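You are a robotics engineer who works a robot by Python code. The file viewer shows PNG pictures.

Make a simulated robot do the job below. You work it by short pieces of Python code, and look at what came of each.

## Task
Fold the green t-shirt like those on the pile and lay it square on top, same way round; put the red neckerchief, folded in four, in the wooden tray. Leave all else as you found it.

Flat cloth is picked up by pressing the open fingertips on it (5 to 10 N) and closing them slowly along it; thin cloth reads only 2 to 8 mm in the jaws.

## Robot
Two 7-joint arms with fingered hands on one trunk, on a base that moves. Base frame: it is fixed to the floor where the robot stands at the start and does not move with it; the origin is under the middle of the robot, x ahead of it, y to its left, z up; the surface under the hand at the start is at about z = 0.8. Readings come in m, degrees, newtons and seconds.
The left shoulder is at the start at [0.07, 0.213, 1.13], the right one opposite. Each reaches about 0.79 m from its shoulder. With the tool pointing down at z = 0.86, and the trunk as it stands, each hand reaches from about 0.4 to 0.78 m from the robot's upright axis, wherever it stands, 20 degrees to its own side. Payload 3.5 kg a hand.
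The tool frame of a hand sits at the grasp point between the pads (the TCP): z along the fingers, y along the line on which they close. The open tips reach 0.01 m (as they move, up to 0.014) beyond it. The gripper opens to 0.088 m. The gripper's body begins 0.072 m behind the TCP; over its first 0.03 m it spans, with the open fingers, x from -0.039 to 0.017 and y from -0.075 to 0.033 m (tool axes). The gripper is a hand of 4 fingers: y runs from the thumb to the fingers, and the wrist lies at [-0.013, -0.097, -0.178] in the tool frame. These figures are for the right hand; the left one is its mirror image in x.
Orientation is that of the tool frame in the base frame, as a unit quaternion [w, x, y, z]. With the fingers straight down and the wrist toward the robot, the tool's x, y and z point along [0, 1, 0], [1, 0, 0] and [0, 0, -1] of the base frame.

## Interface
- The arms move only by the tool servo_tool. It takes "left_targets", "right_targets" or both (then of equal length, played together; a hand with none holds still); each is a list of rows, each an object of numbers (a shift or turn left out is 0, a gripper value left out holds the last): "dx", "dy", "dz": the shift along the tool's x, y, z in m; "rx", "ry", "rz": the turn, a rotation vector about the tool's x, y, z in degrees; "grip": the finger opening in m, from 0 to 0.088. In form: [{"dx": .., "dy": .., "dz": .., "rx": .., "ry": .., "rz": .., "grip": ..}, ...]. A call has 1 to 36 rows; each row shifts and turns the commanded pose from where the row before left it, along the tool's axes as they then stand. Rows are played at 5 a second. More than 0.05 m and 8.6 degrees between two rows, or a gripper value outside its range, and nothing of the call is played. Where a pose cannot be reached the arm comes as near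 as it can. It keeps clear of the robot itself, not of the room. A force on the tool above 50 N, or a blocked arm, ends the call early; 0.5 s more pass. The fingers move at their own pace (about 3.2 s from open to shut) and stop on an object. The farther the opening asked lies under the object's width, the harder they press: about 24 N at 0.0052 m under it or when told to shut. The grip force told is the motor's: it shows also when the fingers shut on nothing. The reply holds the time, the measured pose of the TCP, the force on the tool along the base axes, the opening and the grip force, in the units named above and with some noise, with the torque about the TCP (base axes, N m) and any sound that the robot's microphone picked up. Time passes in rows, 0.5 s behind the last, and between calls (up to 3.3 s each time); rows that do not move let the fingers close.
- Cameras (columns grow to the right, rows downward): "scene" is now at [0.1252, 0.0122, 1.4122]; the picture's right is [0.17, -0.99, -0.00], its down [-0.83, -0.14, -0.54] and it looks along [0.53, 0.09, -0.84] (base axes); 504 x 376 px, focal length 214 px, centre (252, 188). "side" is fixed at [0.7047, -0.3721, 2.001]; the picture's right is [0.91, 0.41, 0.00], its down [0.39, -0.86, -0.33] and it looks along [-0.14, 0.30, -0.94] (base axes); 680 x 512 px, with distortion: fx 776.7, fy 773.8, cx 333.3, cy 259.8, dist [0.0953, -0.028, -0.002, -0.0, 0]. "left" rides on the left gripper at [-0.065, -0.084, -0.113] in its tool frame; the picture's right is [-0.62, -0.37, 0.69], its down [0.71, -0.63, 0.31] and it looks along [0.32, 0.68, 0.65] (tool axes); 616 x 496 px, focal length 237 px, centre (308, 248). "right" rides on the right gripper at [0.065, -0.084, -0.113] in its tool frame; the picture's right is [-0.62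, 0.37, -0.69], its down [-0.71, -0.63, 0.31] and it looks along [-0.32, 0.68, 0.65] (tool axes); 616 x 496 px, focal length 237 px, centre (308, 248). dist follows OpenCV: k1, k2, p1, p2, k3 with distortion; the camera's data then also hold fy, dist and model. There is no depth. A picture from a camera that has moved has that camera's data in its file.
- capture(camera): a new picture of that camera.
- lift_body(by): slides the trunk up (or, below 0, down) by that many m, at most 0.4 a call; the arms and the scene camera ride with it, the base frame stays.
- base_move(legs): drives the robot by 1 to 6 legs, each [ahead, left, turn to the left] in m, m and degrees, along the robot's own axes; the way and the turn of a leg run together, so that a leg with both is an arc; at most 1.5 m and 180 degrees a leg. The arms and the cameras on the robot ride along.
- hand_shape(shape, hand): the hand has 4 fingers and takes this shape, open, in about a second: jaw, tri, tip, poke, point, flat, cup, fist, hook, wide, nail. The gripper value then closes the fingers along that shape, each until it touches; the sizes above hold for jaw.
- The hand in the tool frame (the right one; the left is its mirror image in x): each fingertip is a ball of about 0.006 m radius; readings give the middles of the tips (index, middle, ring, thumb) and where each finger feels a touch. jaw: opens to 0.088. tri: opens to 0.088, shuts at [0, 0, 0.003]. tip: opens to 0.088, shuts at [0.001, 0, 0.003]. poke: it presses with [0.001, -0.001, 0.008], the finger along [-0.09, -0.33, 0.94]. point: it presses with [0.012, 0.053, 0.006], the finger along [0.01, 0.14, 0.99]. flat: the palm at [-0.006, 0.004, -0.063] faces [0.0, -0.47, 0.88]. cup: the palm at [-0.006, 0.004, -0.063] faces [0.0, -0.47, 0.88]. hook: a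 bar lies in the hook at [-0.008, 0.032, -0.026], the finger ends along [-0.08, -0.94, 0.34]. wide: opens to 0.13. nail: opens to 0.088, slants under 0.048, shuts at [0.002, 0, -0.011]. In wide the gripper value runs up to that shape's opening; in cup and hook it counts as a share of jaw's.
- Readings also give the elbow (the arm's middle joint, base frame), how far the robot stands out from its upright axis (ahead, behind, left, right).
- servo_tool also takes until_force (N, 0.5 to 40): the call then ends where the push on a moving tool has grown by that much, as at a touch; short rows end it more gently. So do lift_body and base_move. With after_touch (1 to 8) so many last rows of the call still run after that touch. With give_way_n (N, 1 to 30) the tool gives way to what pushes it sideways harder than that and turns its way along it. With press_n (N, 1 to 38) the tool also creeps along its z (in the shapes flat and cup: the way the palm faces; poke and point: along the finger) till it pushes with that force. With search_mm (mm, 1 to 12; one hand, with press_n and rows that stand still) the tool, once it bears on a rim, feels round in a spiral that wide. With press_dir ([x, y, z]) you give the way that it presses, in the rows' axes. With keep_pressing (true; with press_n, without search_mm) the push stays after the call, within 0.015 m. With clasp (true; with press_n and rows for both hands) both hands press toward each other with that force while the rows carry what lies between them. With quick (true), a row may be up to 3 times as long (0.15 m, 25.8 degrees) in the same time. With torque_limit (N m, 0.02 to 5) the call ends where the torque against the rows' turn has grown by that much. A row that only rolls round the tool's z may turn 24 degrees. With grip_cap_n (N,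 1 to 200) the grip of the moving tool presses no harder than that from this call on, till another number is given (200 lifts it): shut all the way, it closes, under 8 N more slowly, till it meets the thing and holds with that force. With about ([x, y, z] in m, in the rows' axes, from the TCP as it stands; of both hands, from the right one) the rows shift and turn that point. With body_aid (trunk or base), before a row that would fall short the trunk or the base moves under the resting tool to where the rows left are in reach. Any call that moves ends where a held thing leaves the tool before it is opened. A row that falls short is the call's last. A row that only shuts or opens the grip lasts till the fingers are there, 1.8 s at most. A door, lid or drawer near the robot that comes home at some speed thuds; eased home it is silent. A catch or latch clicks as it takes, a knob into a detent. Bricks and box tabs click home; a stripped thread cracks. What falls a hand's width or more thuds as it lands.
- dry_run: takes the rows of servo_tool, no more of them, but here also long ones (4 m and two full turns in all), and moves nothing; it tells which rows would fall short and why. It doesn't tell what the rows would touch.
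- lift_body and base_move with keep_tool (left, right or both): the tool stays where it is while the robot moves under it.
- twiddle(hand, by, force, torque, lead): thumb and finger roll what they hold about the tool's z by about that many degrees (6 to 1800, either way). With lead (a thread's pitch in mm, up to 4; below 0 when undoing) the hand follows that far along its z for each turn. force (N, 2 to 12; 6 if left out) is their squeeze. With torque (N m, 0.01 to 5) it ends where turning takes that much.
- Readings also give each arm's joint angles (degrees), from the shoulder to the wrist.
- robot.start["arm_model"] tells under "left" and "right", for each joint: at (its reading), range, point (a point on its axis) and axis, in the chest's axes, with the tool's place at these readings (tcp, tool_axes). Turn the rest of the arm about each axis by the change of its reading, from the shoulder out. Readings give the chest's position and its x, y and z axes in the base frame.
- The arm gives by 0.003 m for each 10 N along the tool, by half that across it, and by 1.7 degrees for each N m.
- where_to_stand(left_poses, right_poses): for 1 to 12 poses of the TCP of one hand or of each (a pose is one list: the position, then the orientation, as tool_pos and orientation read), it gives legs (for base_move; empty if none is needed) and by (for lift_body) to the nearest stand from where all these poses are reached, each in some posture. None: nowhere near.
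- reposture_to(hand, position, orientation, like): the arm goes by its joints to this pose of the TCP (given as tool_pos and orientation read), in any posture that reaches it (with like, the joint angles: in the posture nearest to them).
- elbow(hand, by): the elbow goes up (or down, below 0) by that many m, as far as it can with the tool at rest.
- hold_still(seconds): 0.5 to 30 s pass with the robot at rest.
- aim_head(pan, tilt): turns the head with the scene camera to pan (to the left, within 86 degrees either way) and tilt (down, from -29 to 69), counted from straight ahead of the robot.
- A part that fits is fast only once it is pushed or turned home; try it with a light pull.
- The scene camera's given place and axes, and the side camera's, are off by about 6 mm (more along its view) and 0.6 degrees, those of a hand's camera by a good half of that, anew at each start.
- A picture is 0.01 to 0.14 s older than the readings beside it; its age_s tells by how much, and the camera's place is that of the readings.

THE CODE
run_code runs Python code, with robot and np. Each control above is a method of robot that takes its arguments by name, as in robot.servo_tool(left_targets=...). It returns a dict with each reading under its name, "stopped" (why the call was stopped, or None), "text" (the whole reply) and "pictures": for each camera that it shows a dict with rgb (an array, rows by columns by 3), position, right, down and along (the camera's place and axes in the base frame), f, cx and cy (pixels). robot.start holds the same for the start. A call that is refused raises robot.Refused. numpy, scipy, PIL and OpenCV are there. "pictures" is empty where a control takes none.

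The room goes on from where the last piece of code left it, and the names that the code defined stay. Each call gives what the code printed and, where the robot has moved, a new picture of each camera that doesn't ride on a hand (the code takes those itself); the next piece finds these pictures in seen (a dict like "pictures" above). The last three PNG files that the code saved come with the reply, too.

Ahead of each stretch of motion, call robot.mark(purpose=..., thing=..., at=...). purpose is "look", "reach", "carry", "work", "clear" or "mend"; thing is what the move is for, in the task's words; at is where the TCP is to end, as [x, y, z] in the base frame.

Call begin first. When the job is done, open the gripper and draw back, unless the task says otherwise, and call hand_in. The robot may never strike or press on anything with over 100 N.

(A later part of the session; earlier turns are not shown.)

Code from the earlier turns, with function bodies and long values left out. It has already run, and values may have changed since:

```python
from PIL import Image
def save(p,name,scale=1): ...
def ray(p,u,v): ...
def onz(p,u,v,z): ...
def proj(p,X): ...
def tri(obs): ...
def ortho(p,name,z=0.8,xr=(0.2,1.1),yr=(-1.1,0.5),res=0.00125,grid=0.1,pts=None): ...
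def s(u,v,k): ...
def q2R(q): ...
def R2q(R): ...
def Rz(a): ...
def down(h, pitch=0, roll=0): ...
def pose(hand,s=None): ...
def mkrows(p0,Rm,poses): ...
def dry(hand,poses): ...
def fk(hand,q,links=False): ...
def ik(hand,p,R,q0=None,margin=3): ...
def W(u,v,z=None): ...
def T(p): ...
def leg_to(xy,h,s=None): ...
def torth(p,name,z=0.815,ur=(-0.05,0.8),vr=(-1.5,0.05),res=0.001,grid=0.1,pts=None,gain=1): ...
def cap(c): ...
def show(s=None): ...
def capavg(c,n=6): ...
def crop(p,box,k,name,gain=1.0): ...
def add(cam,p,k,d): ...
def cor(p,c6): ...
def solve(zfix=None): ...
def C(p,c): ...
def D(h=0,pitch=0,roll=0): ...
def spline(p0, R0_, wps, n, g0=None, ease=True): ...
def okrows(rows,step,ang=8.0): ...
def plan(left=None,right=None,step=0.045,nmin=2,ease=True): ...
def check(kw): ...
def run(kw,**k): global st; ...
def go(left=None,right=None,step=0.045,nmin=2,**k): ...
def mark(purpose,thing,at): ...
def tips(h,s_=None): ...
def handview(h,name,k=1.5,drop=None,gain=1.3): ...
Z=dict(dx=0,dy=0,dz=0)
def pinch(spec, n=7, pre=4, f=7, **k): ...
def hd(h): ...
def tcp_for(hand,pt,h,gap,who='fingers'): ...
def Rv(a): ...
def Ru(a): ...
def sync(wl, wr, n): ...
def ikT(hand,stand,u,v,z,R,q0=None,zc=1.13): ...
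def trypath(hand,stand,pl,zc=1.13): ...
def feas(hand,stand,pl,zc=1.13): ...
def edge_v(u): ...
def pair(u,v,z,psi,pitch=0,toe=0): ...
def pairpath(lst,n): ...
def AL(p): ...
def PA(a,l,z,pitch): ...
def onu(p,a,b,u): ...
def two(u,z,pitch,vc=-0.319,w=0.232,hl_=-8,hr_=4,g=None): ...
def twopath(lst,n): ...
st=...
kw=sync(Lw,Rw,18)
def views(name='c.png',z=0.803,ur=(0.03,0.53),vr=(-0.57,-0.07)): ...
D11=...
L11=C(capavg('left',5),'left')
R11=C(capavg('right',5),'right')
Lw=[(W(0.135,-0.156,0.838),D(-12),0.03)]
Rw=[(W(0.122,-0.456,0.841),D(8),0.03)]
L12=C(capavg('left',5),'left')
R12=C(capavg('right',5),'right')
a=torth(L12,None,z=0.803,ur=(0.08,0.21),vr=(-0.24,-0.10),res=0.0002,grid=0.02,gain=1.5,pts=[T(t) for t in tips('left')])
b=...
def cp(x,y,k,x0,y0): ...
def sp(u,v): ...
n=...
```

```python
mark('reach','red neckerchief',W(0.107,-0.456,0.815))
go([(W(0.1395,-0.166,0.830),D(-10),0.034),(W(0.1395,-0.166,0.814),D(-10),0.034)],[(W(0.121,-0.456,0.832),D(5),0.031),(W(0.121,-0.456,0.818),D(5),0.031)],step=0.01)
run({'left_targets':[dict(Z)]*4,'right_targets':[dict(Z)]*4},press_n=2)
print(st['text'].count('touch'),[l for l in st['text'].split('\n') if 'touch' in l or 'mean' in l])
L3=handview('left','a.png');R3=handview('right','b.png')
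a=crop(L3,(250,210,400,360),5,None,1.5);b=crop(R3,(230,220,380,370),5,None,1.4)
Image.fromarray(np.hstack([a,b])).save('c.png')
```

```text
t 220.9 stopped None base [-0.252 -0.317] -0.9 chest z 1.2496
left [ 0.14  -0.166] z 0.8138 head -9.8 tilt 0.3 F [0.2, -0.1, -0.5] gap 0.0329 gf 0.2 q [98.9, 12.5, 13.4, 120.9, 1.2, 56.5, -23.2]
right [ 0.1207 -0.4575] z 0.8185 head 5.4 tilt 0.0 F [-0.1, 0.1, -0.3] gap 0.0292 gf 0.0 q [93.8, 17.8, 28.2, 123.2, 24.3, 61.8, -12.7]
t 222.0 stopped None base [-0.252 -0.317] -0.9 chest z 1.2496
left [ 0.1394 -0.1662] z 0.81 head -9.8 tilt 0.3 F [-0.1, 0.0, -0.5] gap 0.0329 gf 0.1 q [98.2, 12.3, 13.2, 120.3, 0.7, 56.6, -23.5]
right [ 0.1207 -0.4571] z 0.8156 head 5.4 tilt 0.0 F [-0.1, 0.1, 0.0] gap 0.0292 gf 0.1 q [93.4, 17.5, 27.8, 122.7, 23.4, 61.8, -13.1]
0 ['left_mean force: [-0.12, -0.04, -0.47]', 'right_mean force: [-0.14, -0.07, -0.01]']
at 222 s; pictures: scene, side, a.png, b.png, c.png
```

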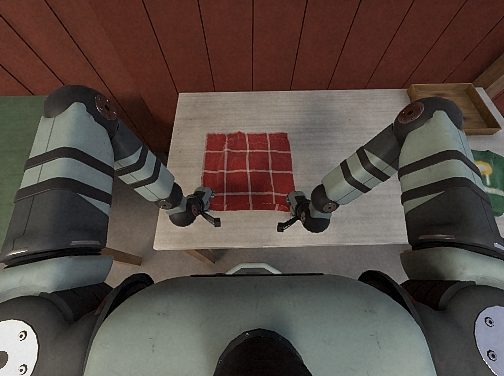

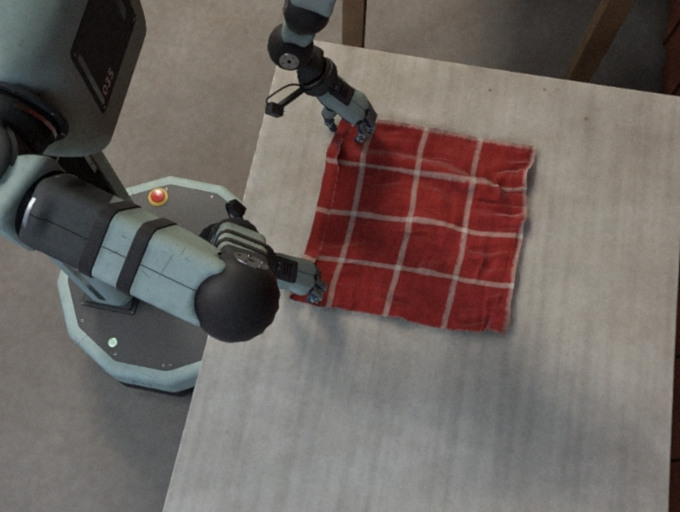

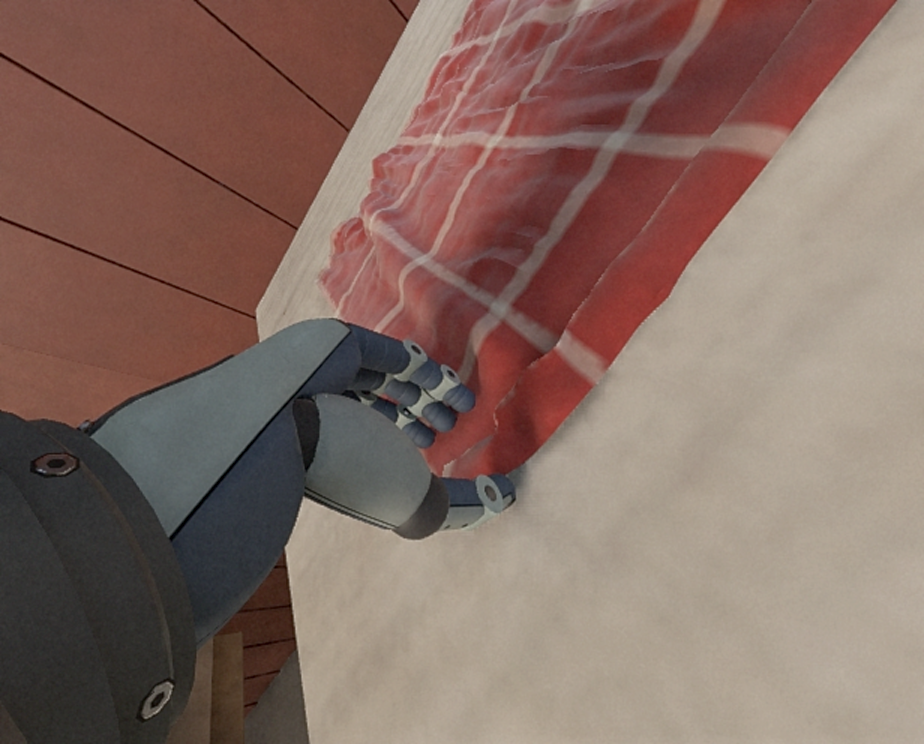

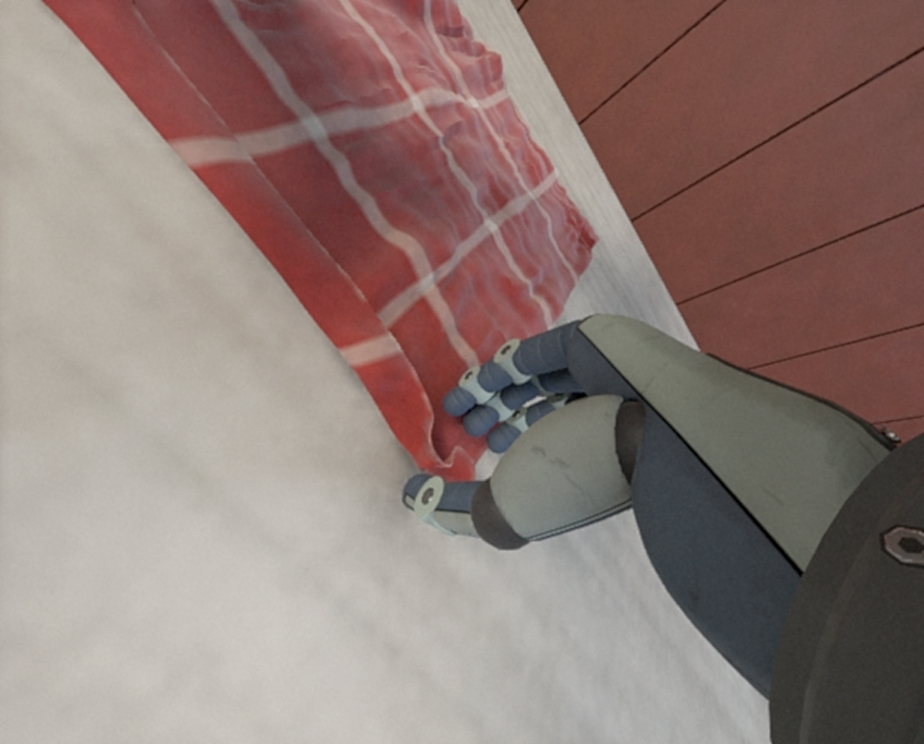

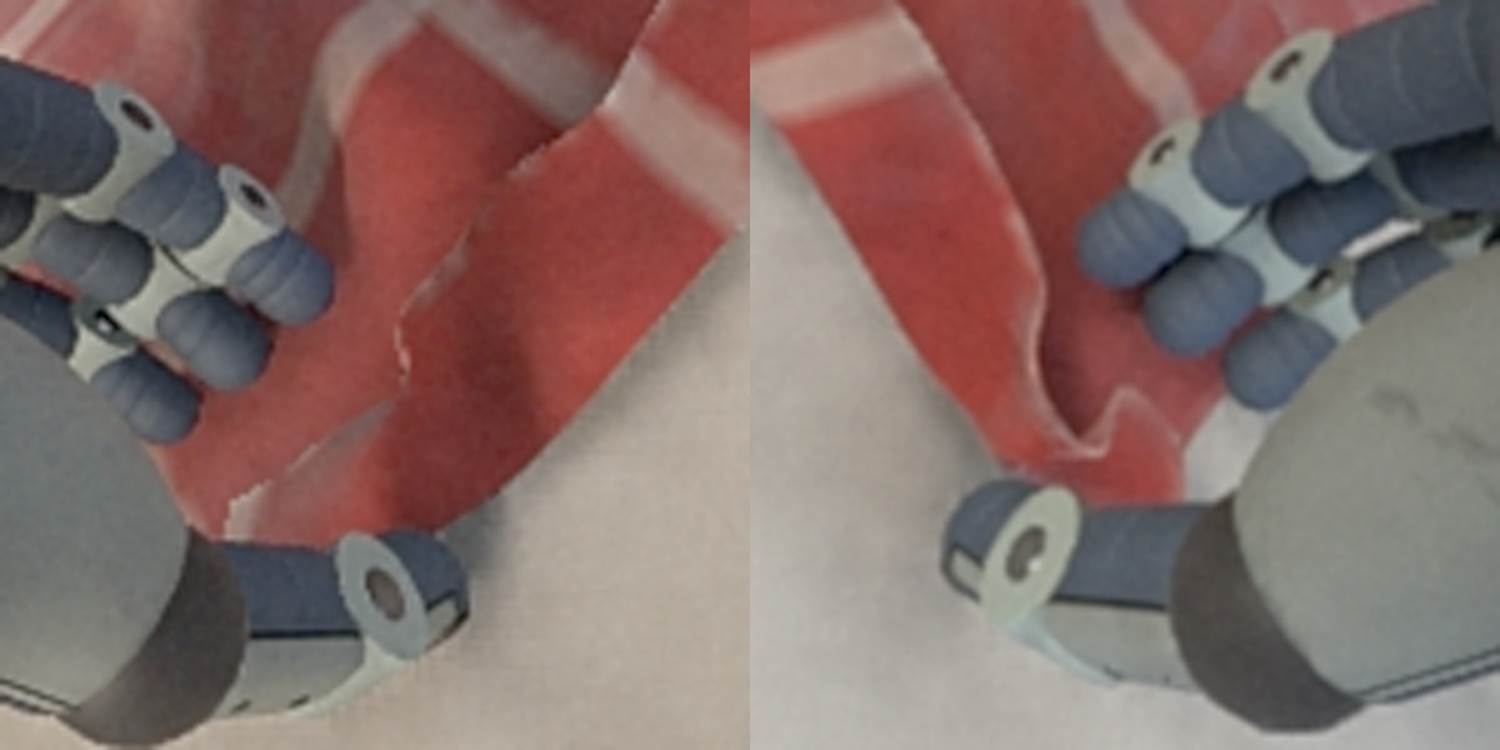

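```python
def closerows(g,sh,n,dz=0.0): return [dict(dy=-sh*g/2/n,dz=dz if i==1 else 0,grip=round(g*(1-i/n),5)) for i in range(1,n+1)]+[dict(Z),dict(Z)]
run({'left_targets':closerows(0.033,0.6,7,0.001),'right_targets':closerows(0.029,0.6,7,0.001)},grip_cap_n=10)
print(st['left_fingertips'],st['right_fingertips'])
L3=handview('left','a.png');R3=handview('right','b.png')
a=crop(L3,(250,210,400,360),5,None,1.5);b=crop(R3,(230,220,380,370),5,None,1.4)
Image.fromarray(np.hstack([a,b])).save('c.png')
```

```text
t 224.5 stopped None base [-0.252 -0.317] -0.9 chest z 1.2496
left [ 0.13  -0.164] z 0.8098 head -9.8 tilt 0.3 F [0.1, -0.2, 0.5] gap 0.0089 gf 9.9 q [97.8, 12.2, 12.1, 121.7, -1.3, 58.4, -24.6]
right [ 0.1126 -0.458 ] z 0.814 head 5.4 tilt 0.2 F [-0.1, 0.3, 0.1] gap 0.0 gf 9.8 q [92.7, 17.4, 27.5, 123.6, 23.4, 63.5, -12.8]
[[-0.0054, 0.008, 0.0031], [0.0086, 0.0084, 0.0022], [0.023, 0.0061, 0.0005], [-0.001, -0.0032, 0.0005]] [[0.0093, 0.0005, 0.0039], [-0.0086, -0.0003, 0.0023], [-0.0226, -0.0013, 0.0], [0.0005, -0.0054, 0.0037]]
at 225 s; pictures: scene, side, a.png, b.png, c.png
```

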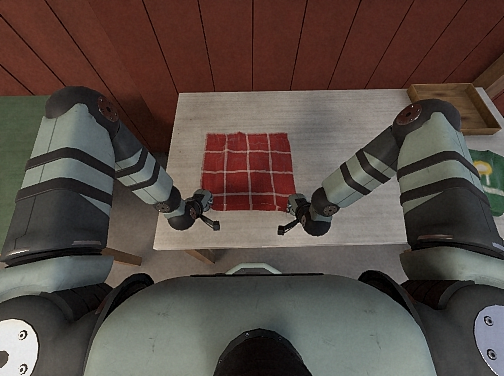

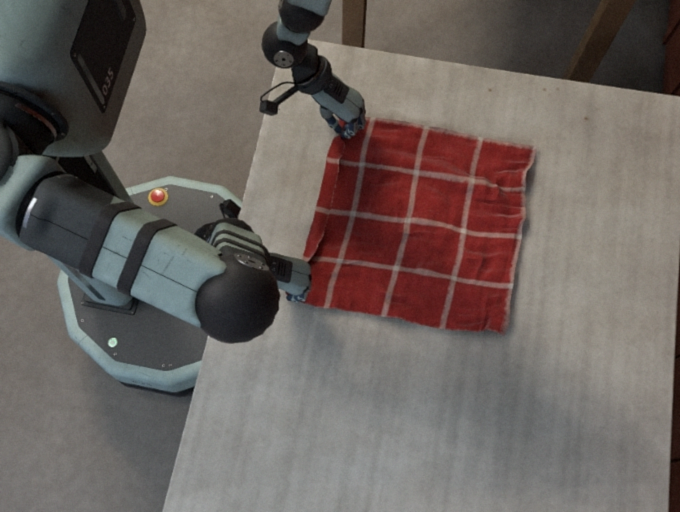

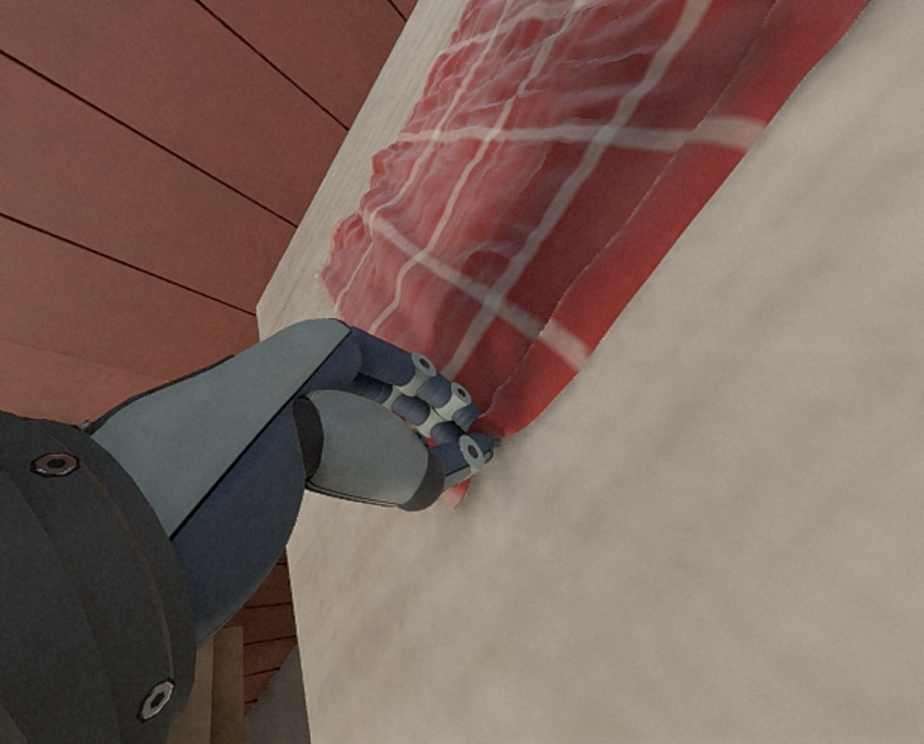

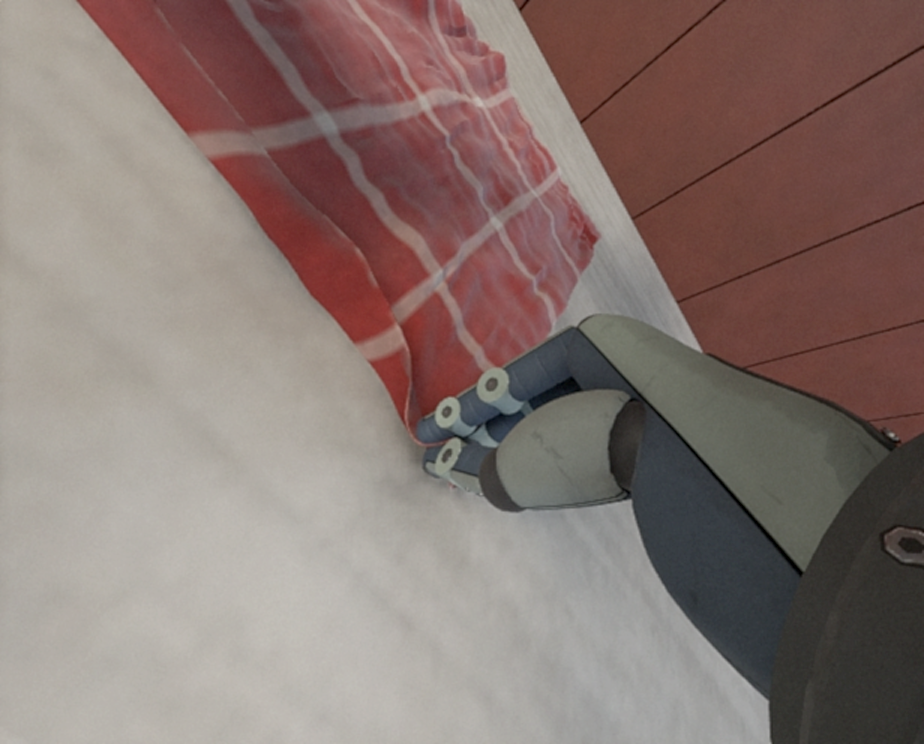

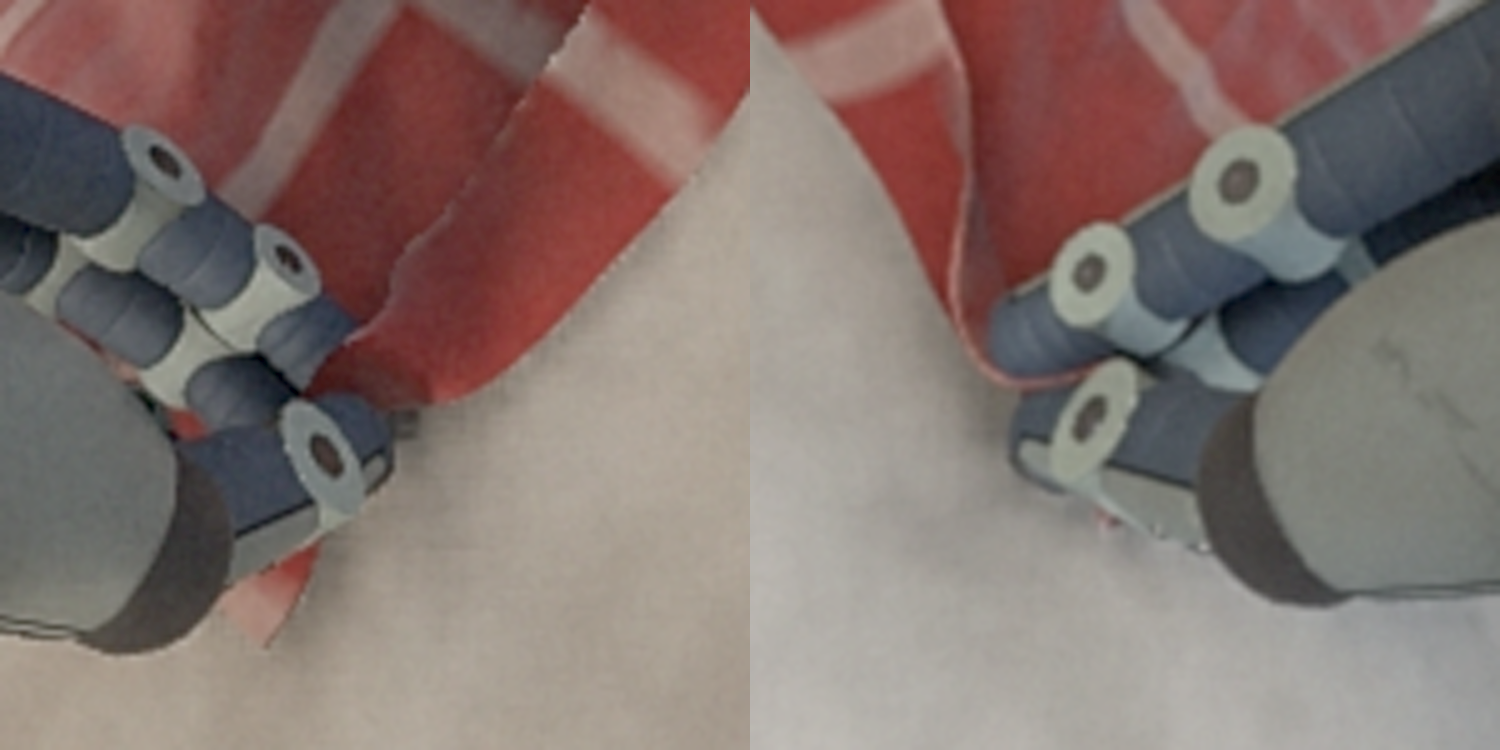

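```python
Lw=[(W(0.145,-0.162,0.845),D(-6)),(W(0.205,-0.159,0.912),D(0)),(W(0.275,-0.158,0.975),D(3))]
Rw=[(W(0.132,-0.459,0.848),D(3)),(W(0.198,-0.460,0.915),D(0)),(W(0.272,-0.460,0.978),D(-3))]
kw=sync(Lw,Rw,12)
if check(kw):
    mark('work','red neckerchief',W(0.44,-0.455,0.82)); run(kw)
    if not st['stopped']:
        st=robot.lift_body(by=-0.13,keep_tool='both'); show()
    print(st['left_fingertips'],st['right_fingertips'])
    L3=handview('left','a.png');R3=handview('right','b.png'); S12,D12=views()
```

```text
t 227.5 stopped None base [-0.252 -0.317] -0.9 chest z 1.2499
left [ 0.2752 -0.1576] z 0.9754 head 3.0 tilt 0.3 F [-0.1, -0.1, -0.8] gap 0.0044 gf 9.8 q [126.0, 16.6, 27.3, 114.0, 31.7, 22.9, -1.2]
right [ 0.2723 -0.4598] z 0.9787 head -3.0 tilt 0.4 F [-0.2, -0.1, -0.2] gap 0.0 gf 10.1 q [117.0, 23.2, 45.6, 111.2, 47.8, 24.7, -5.8]
t 230.0 stopped None base [-0.252 -0.317] -0.9 chest z 1.1202
left [ 0.2751 -0.1579] z 0.9758 head 2.8 tilt 0.4 F [-0.3, -0.2, -0.8] gap 0.0044 gf 10.1 q [145.5, 20.4, 32.4, 116.2, 39.0, 4.2, -2.2]
right [ 0.272  -0.4597] z 0.9787 head -3.1 tilt 0.2 F [0.4, 0.0, -0.4] gap 0.0 gf 9.9 q [133.6, 26.7, 53.2, 112.7, 57.9, 7.0, -6.0]
[[-0.0054, 0.008, 0.0031], [0.0089, 0.006, 0.0027], [0.0235, 0.0024, 0.0], [-0.0004, -0.0028, 0.001]] [[0.0071, 0.0001, 0.0024], [-0.0099, 0.0005, 0.0031], [-0.0226, -0.0013, 0.0], [-0.0021, -0.0054, 0.0026]]
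at 230 s; pictures: scene, side, a.png, b.png, c.png
```

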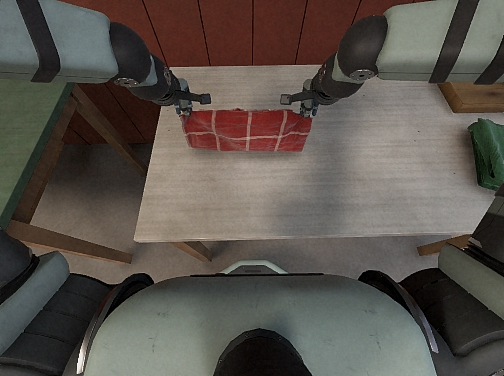

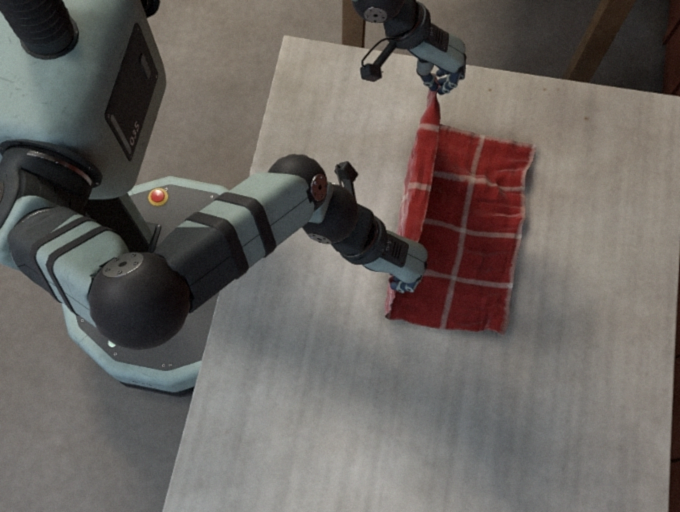

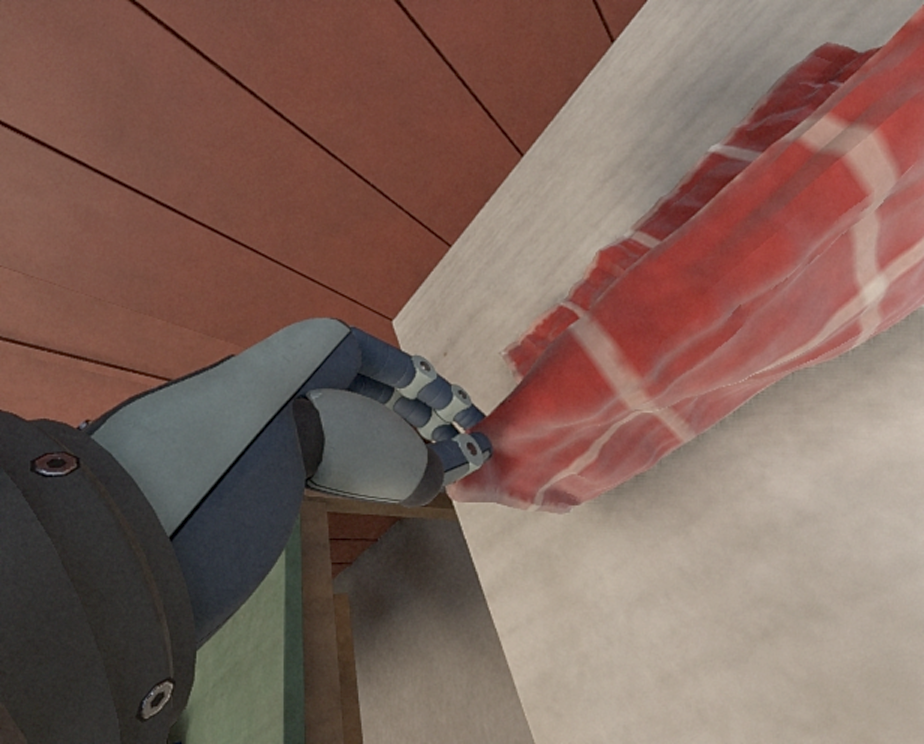

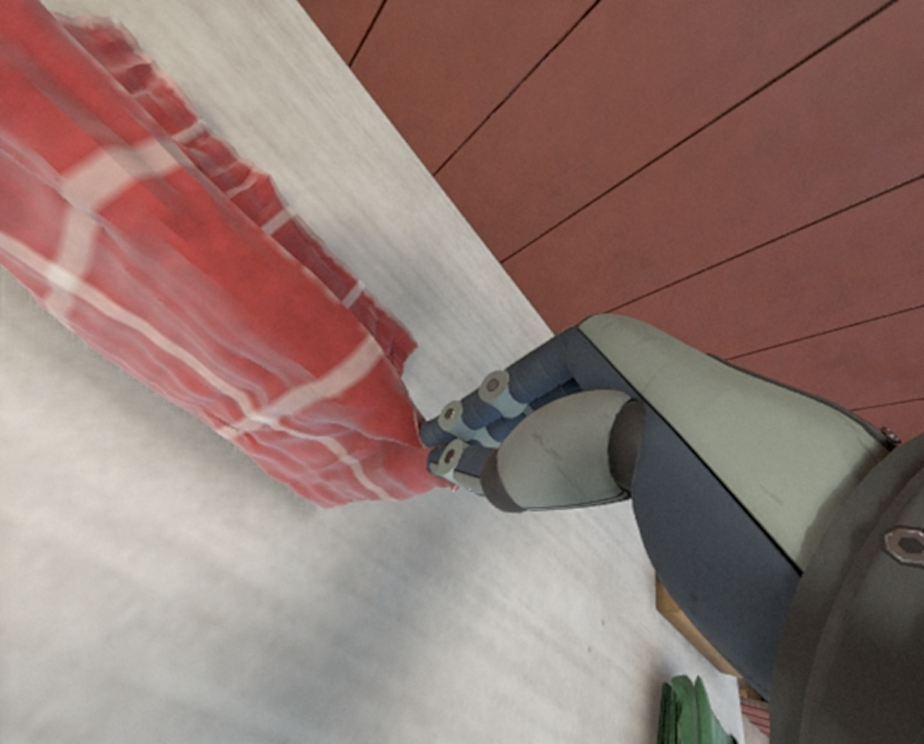

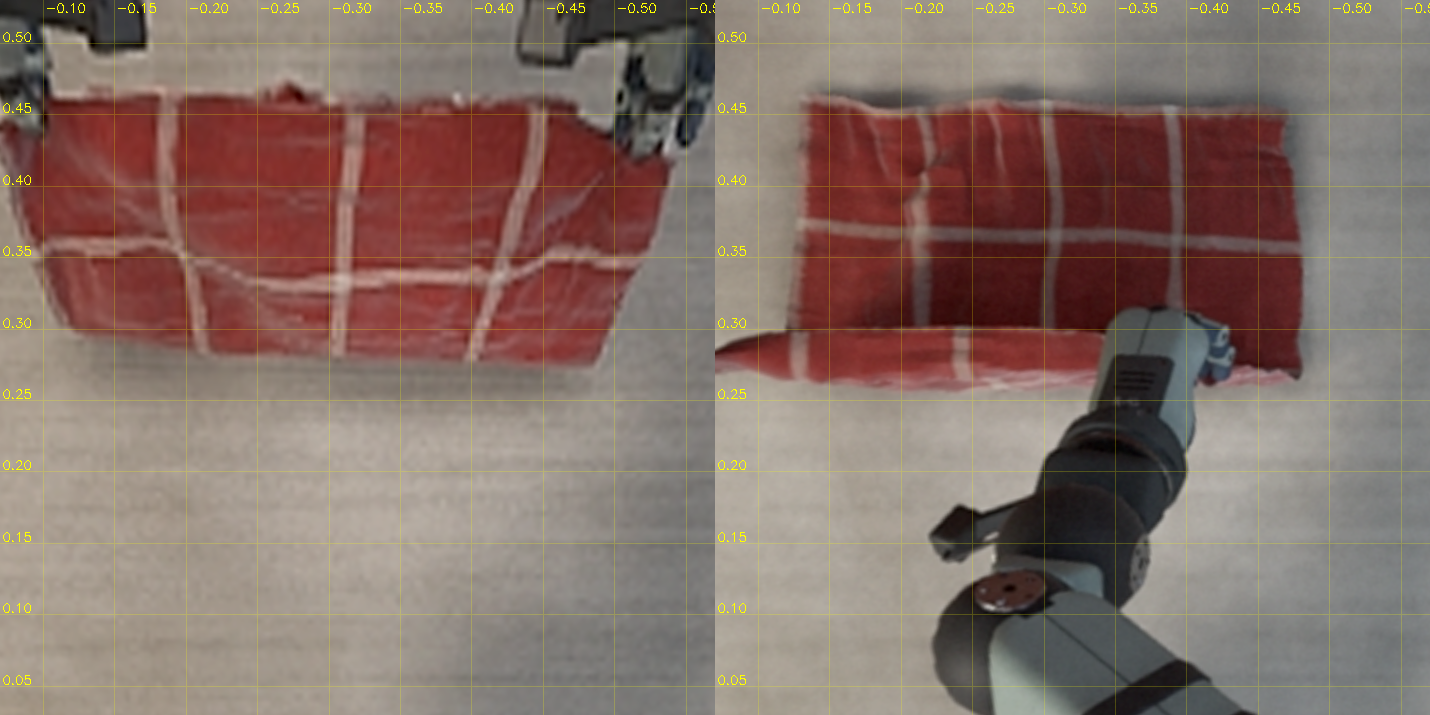

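```python
import inspect
show()
```

```text
t 230.0 stopped None base [-0.252 -0.317] -0.9 chest z 1.1202
left [ 0.2751 -0.1579] z 0.9758 head 2.8 tilt 0.4 F [-0.3, -0.2, -0.8] gap 0.0044 gf 10.1 q [145.5, 20.4, 32.4, 116.2, 39.0, 4.2, -2.2]
right [ 0.272  -0.4597] z 0.9787 head -3.1 tilt 0.2 F [0.4, 0.0, -0.4] gap 0.0 gf 9.9 q [133.6, 26.7, 53.2, 112.7, 57.9, 7.0, -6.0]
at 230 s; pictures: none, as the robot has not moved
```

```python
S,Dd=views('c.png',z=0.803,ur=(0.05,0.55),vr=(-0.57,-0.05))
handview('left','l.png',drop=0.803); handview('right','r.png',drop=0.803)
```

```text
at 230 s; pictures: c.png, l.png, r.png
```

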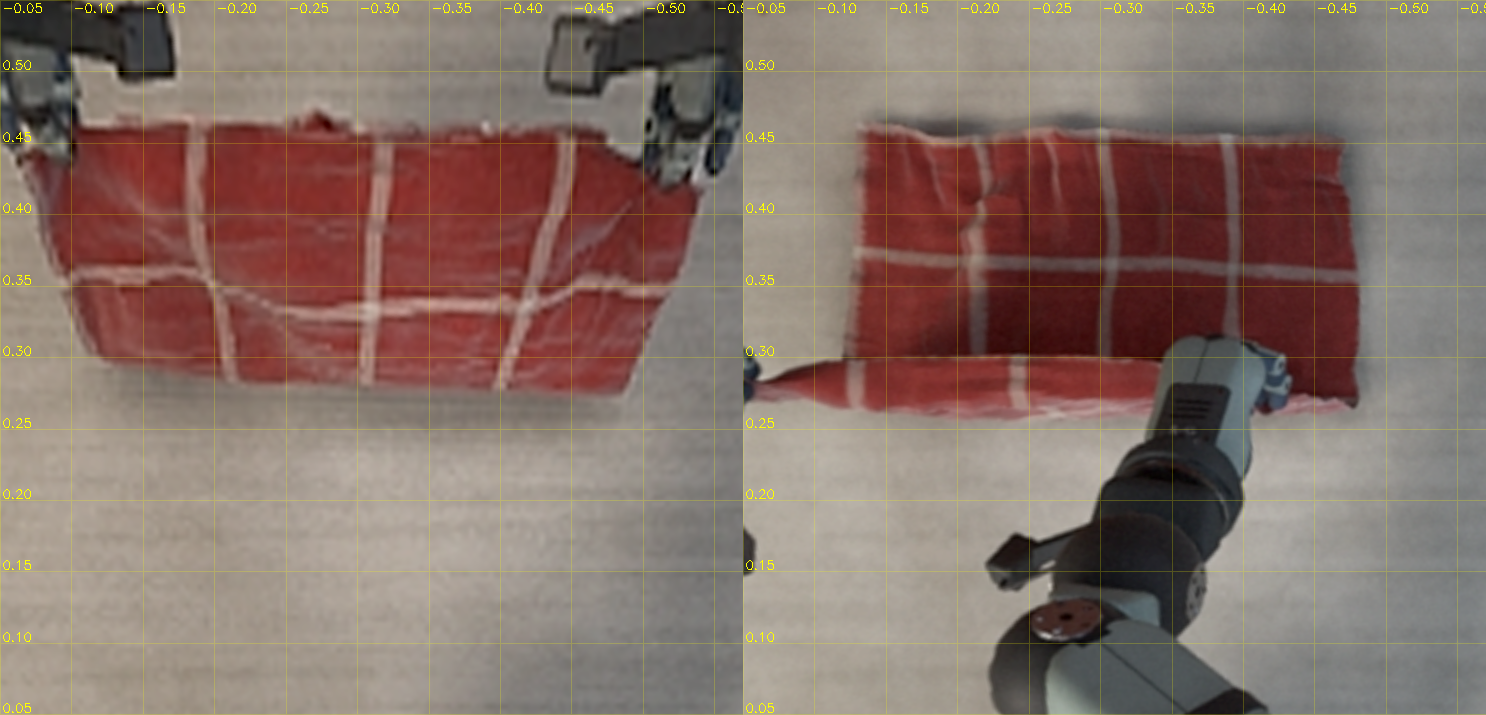

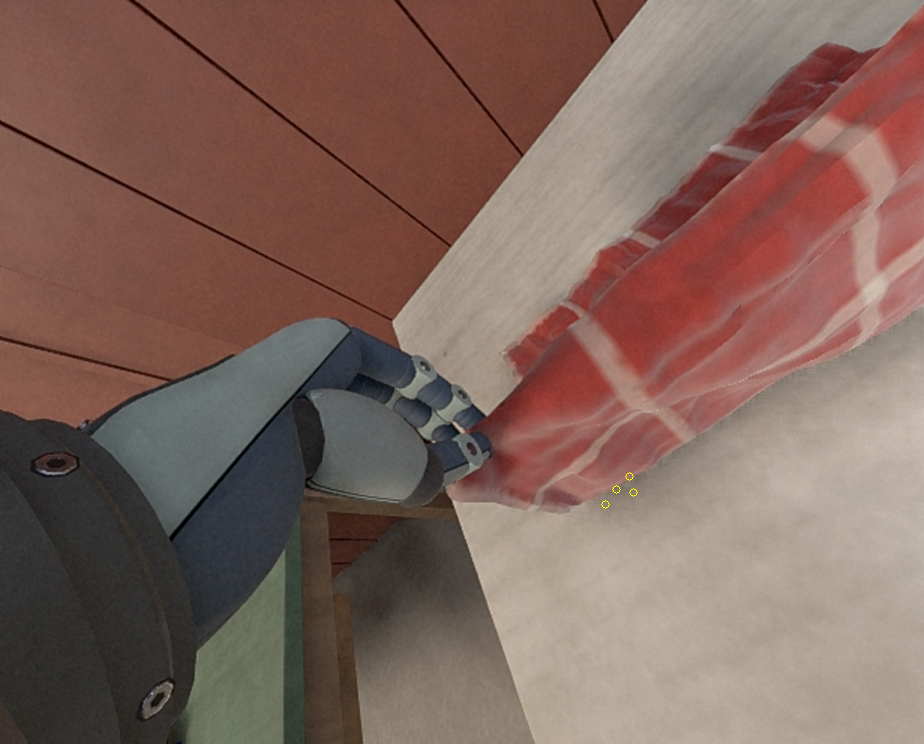

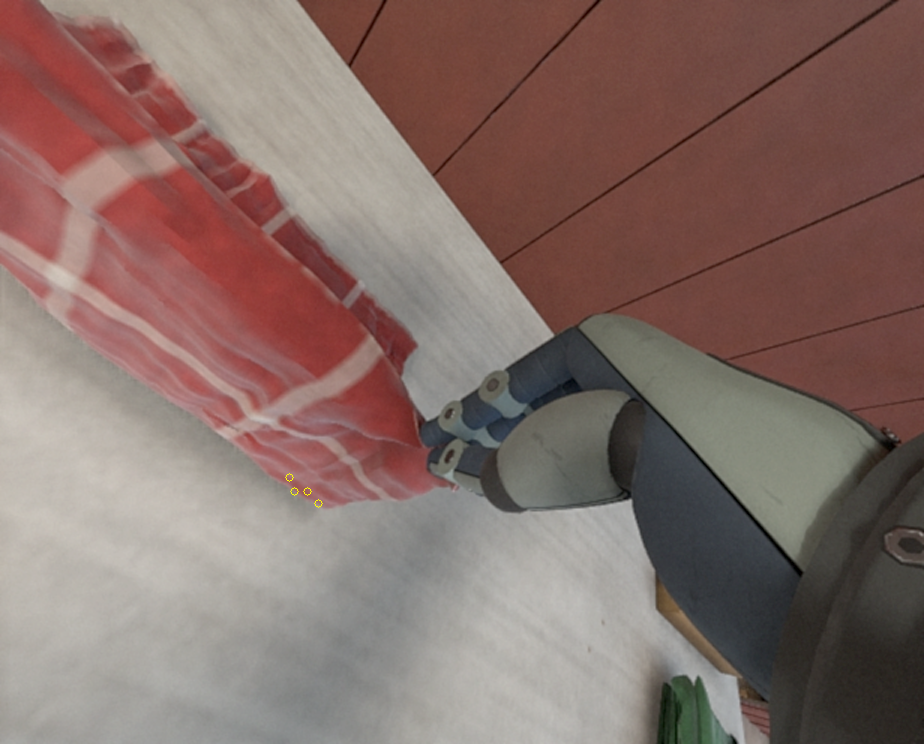

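```python
Lw=[(W(0.332,-0.158,0.945),Rv(0)@D(3)),(W(0.388,-0.158,0.893),Rv(0)@D(3)),(W(0.424,-0.159,0.846),Rv(0)@D(2)),(W(0.436,-0.159,0.824),Rv(0)@D(2))]
Rw=[(W(0.328,-0.459,0.947),Rv(0)@D(-3)),(W(0.383,-0.457,0.895),Rv(0)@D(-2)),(W(0.418,-0.456,0.849),Rv(0)@D(-1)),(W(0.430,-0.455,0.827),Rv(0)@D(0))]
kw=sync(Lw,Rw,14)
if check(kw):
    mark('work','red neckerchief',Rw[-1][0])
    run(kw)
    S,Dd=views('c.png',z=0.808,ur=(0.15,0.55),vr=(-0.55,-0.07))
    handview('left','l.png',drop=0.803); handview('right','r.png',drop=0.803)
```

```text
t 233.5 stopped None base [-0.252 -0.317] -0.9 chest z 1.121
left [ 0.4348 -0.1582] z 0.8231 head 2.2 tilt 0.2 F [-0.2, 0.1, -0.6] gap 0.0044 gf 10.2 q [106.6, 7.0, 26.0, 63.6, 23.8, -3.7, -15.6]
right [ 0.4302 -0.456 ] z 0.8273 head -0.4 tilt 0.2 F [-0.2, -0.5, -0.1] gap 0.0 gf 9.9 q [102.3, 9.4, 42.5, 61.0, 34.1, 1.1, -28.0]
at 234 s; pictures: scene, side, c.png, l.png, r.png
```

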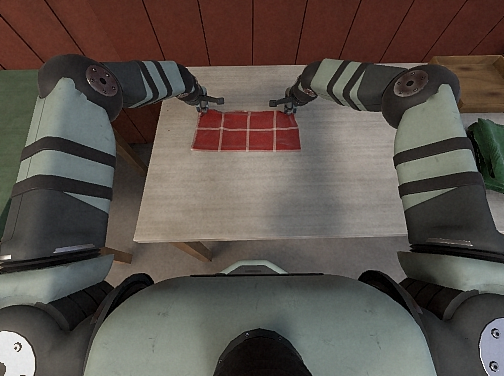

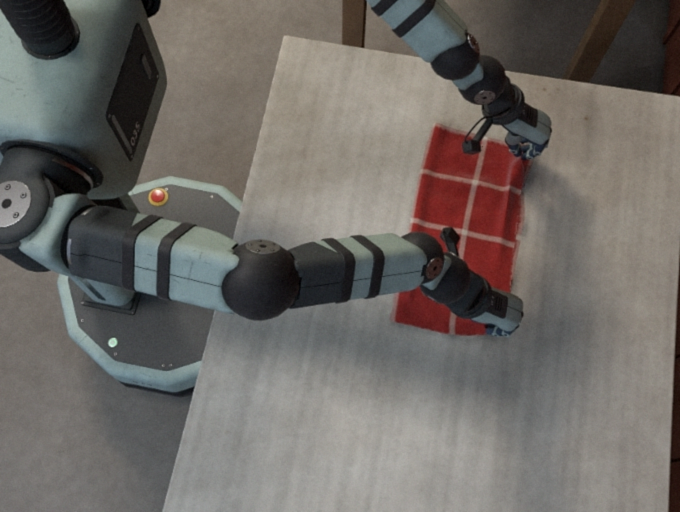

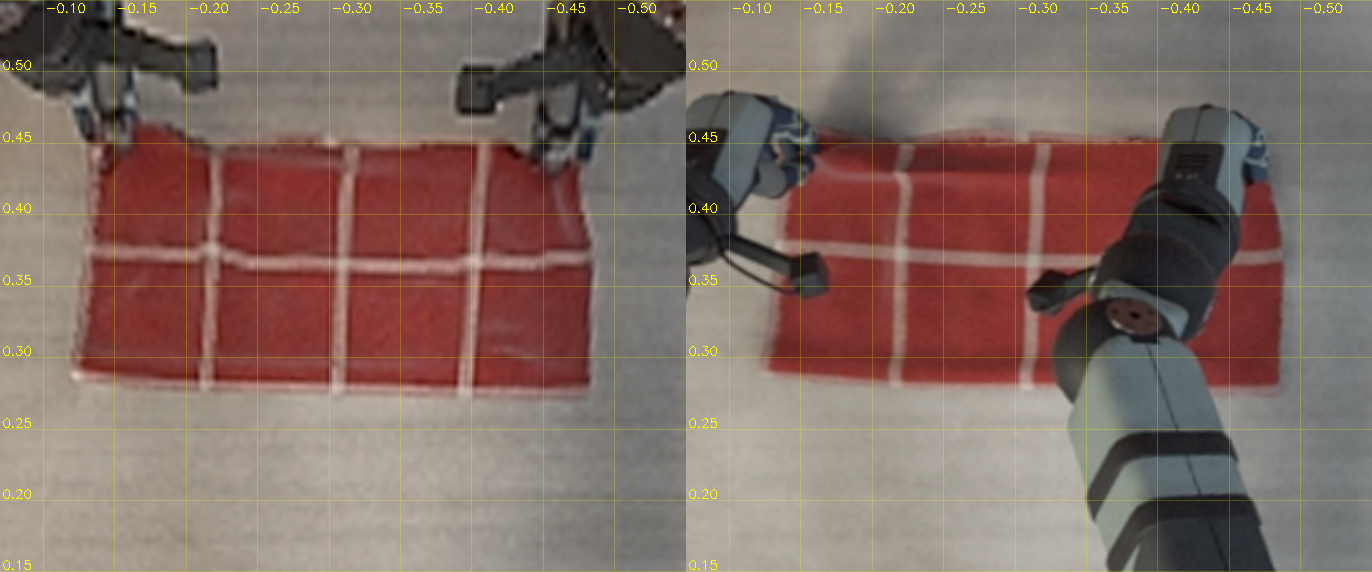

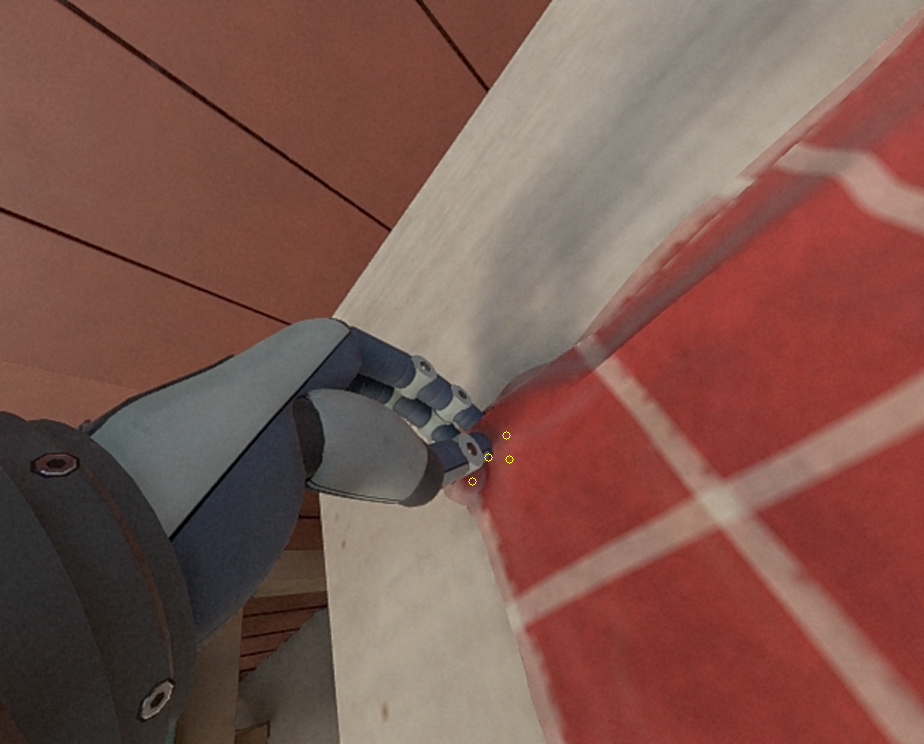

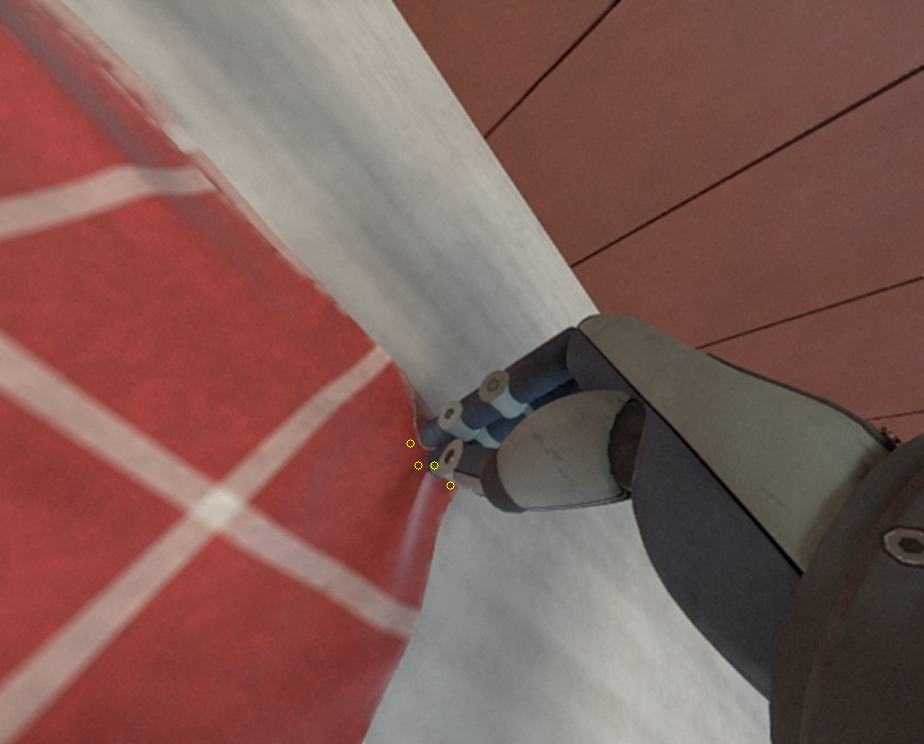

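```python
Lp=[(W(0.438,-0.159,0.822),D(2),0.016),(W(0.442,-0.159,0.821),D(2),0.016),(W(0.452,-0.158,0.820),D(2),0.016),(W(0.464,-0.157,0.820),D(2),0.016),(W(0.475,-0.156,0.821),D(2),0.016),(W(0.481,-0.156,0.830),Rv(2)@D(2),0.02),(W(0.478,-0.155,0.855),Rv(3)@D(2),0.026),(W(0.463,-0.152,0.885),Rv(2)@D(2),0.032),(W(0.44,-0.148,0.91),D(2),0.036),(W(0.425,-0.146,0.92),D(2),0.036)]
Rp=[(W(0.433,-0.455,0.826),D(0),0.016),(W(0.437,-0.455,0.825),D(0),0.016),(W(0.447,-0.456,0.824),D(0),0.016),(W(0.459,-0.457,0.824),D(0),0.016),(W(0.470,-0.458,0.825),D(0),0.016),(W(0.476,-0.458,0.834),Rv(2)@D(0),0.02),(W(0.473,-0.460,0.859),Rv(3)@D(3),0.026),(W(0.460,-0.465,0.888),Rv(2)@D(8),0.032),(W(0.44,-0.472,0.912),D(14),0.036),(W(0.425,-0.478,0.922),D(18),0.036)]
kw={'left_targets':mkrows(*pose('left'),Lp),'right_targets':mkrows(*pose('right'),Rp)}
if check(kw):
    mark('clear','red neckerchief',Rp[-1][0])
    run(kw)
    S,Dd=views('c.png',z=0.806,ur=(0.15,0.55),vr=(-0.55,-0.07))
    handview('left','l.png',drop=0.803); handview('right','r.png',drop=0.803)
```

```text
t 236.0 stopped None base [-0.252 -0.317] -0.9 chest z 1.1199
left [ 0.4252 -0.1461] z 0.9201 head 2.1 tilt 0.1 F [0.5, 0.2, -0.4] gap 0.0363 gf 0.1 q [120.9, 11.3, 28.3, 72.8, 28.9, -8.5, -17.3]
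right [ 0.4252 -0.4783] z 0.9213 head 18.1 tilt 0.2 F [-0.2, -0.1, -0.1] gap 0.037 gf 0.1 q [114.7, 18.5, 42.0, 67.4, 28.5, -13.1, -46.4]
at 236 s; pictures: scene, side, c.png, l.png, r.png
```

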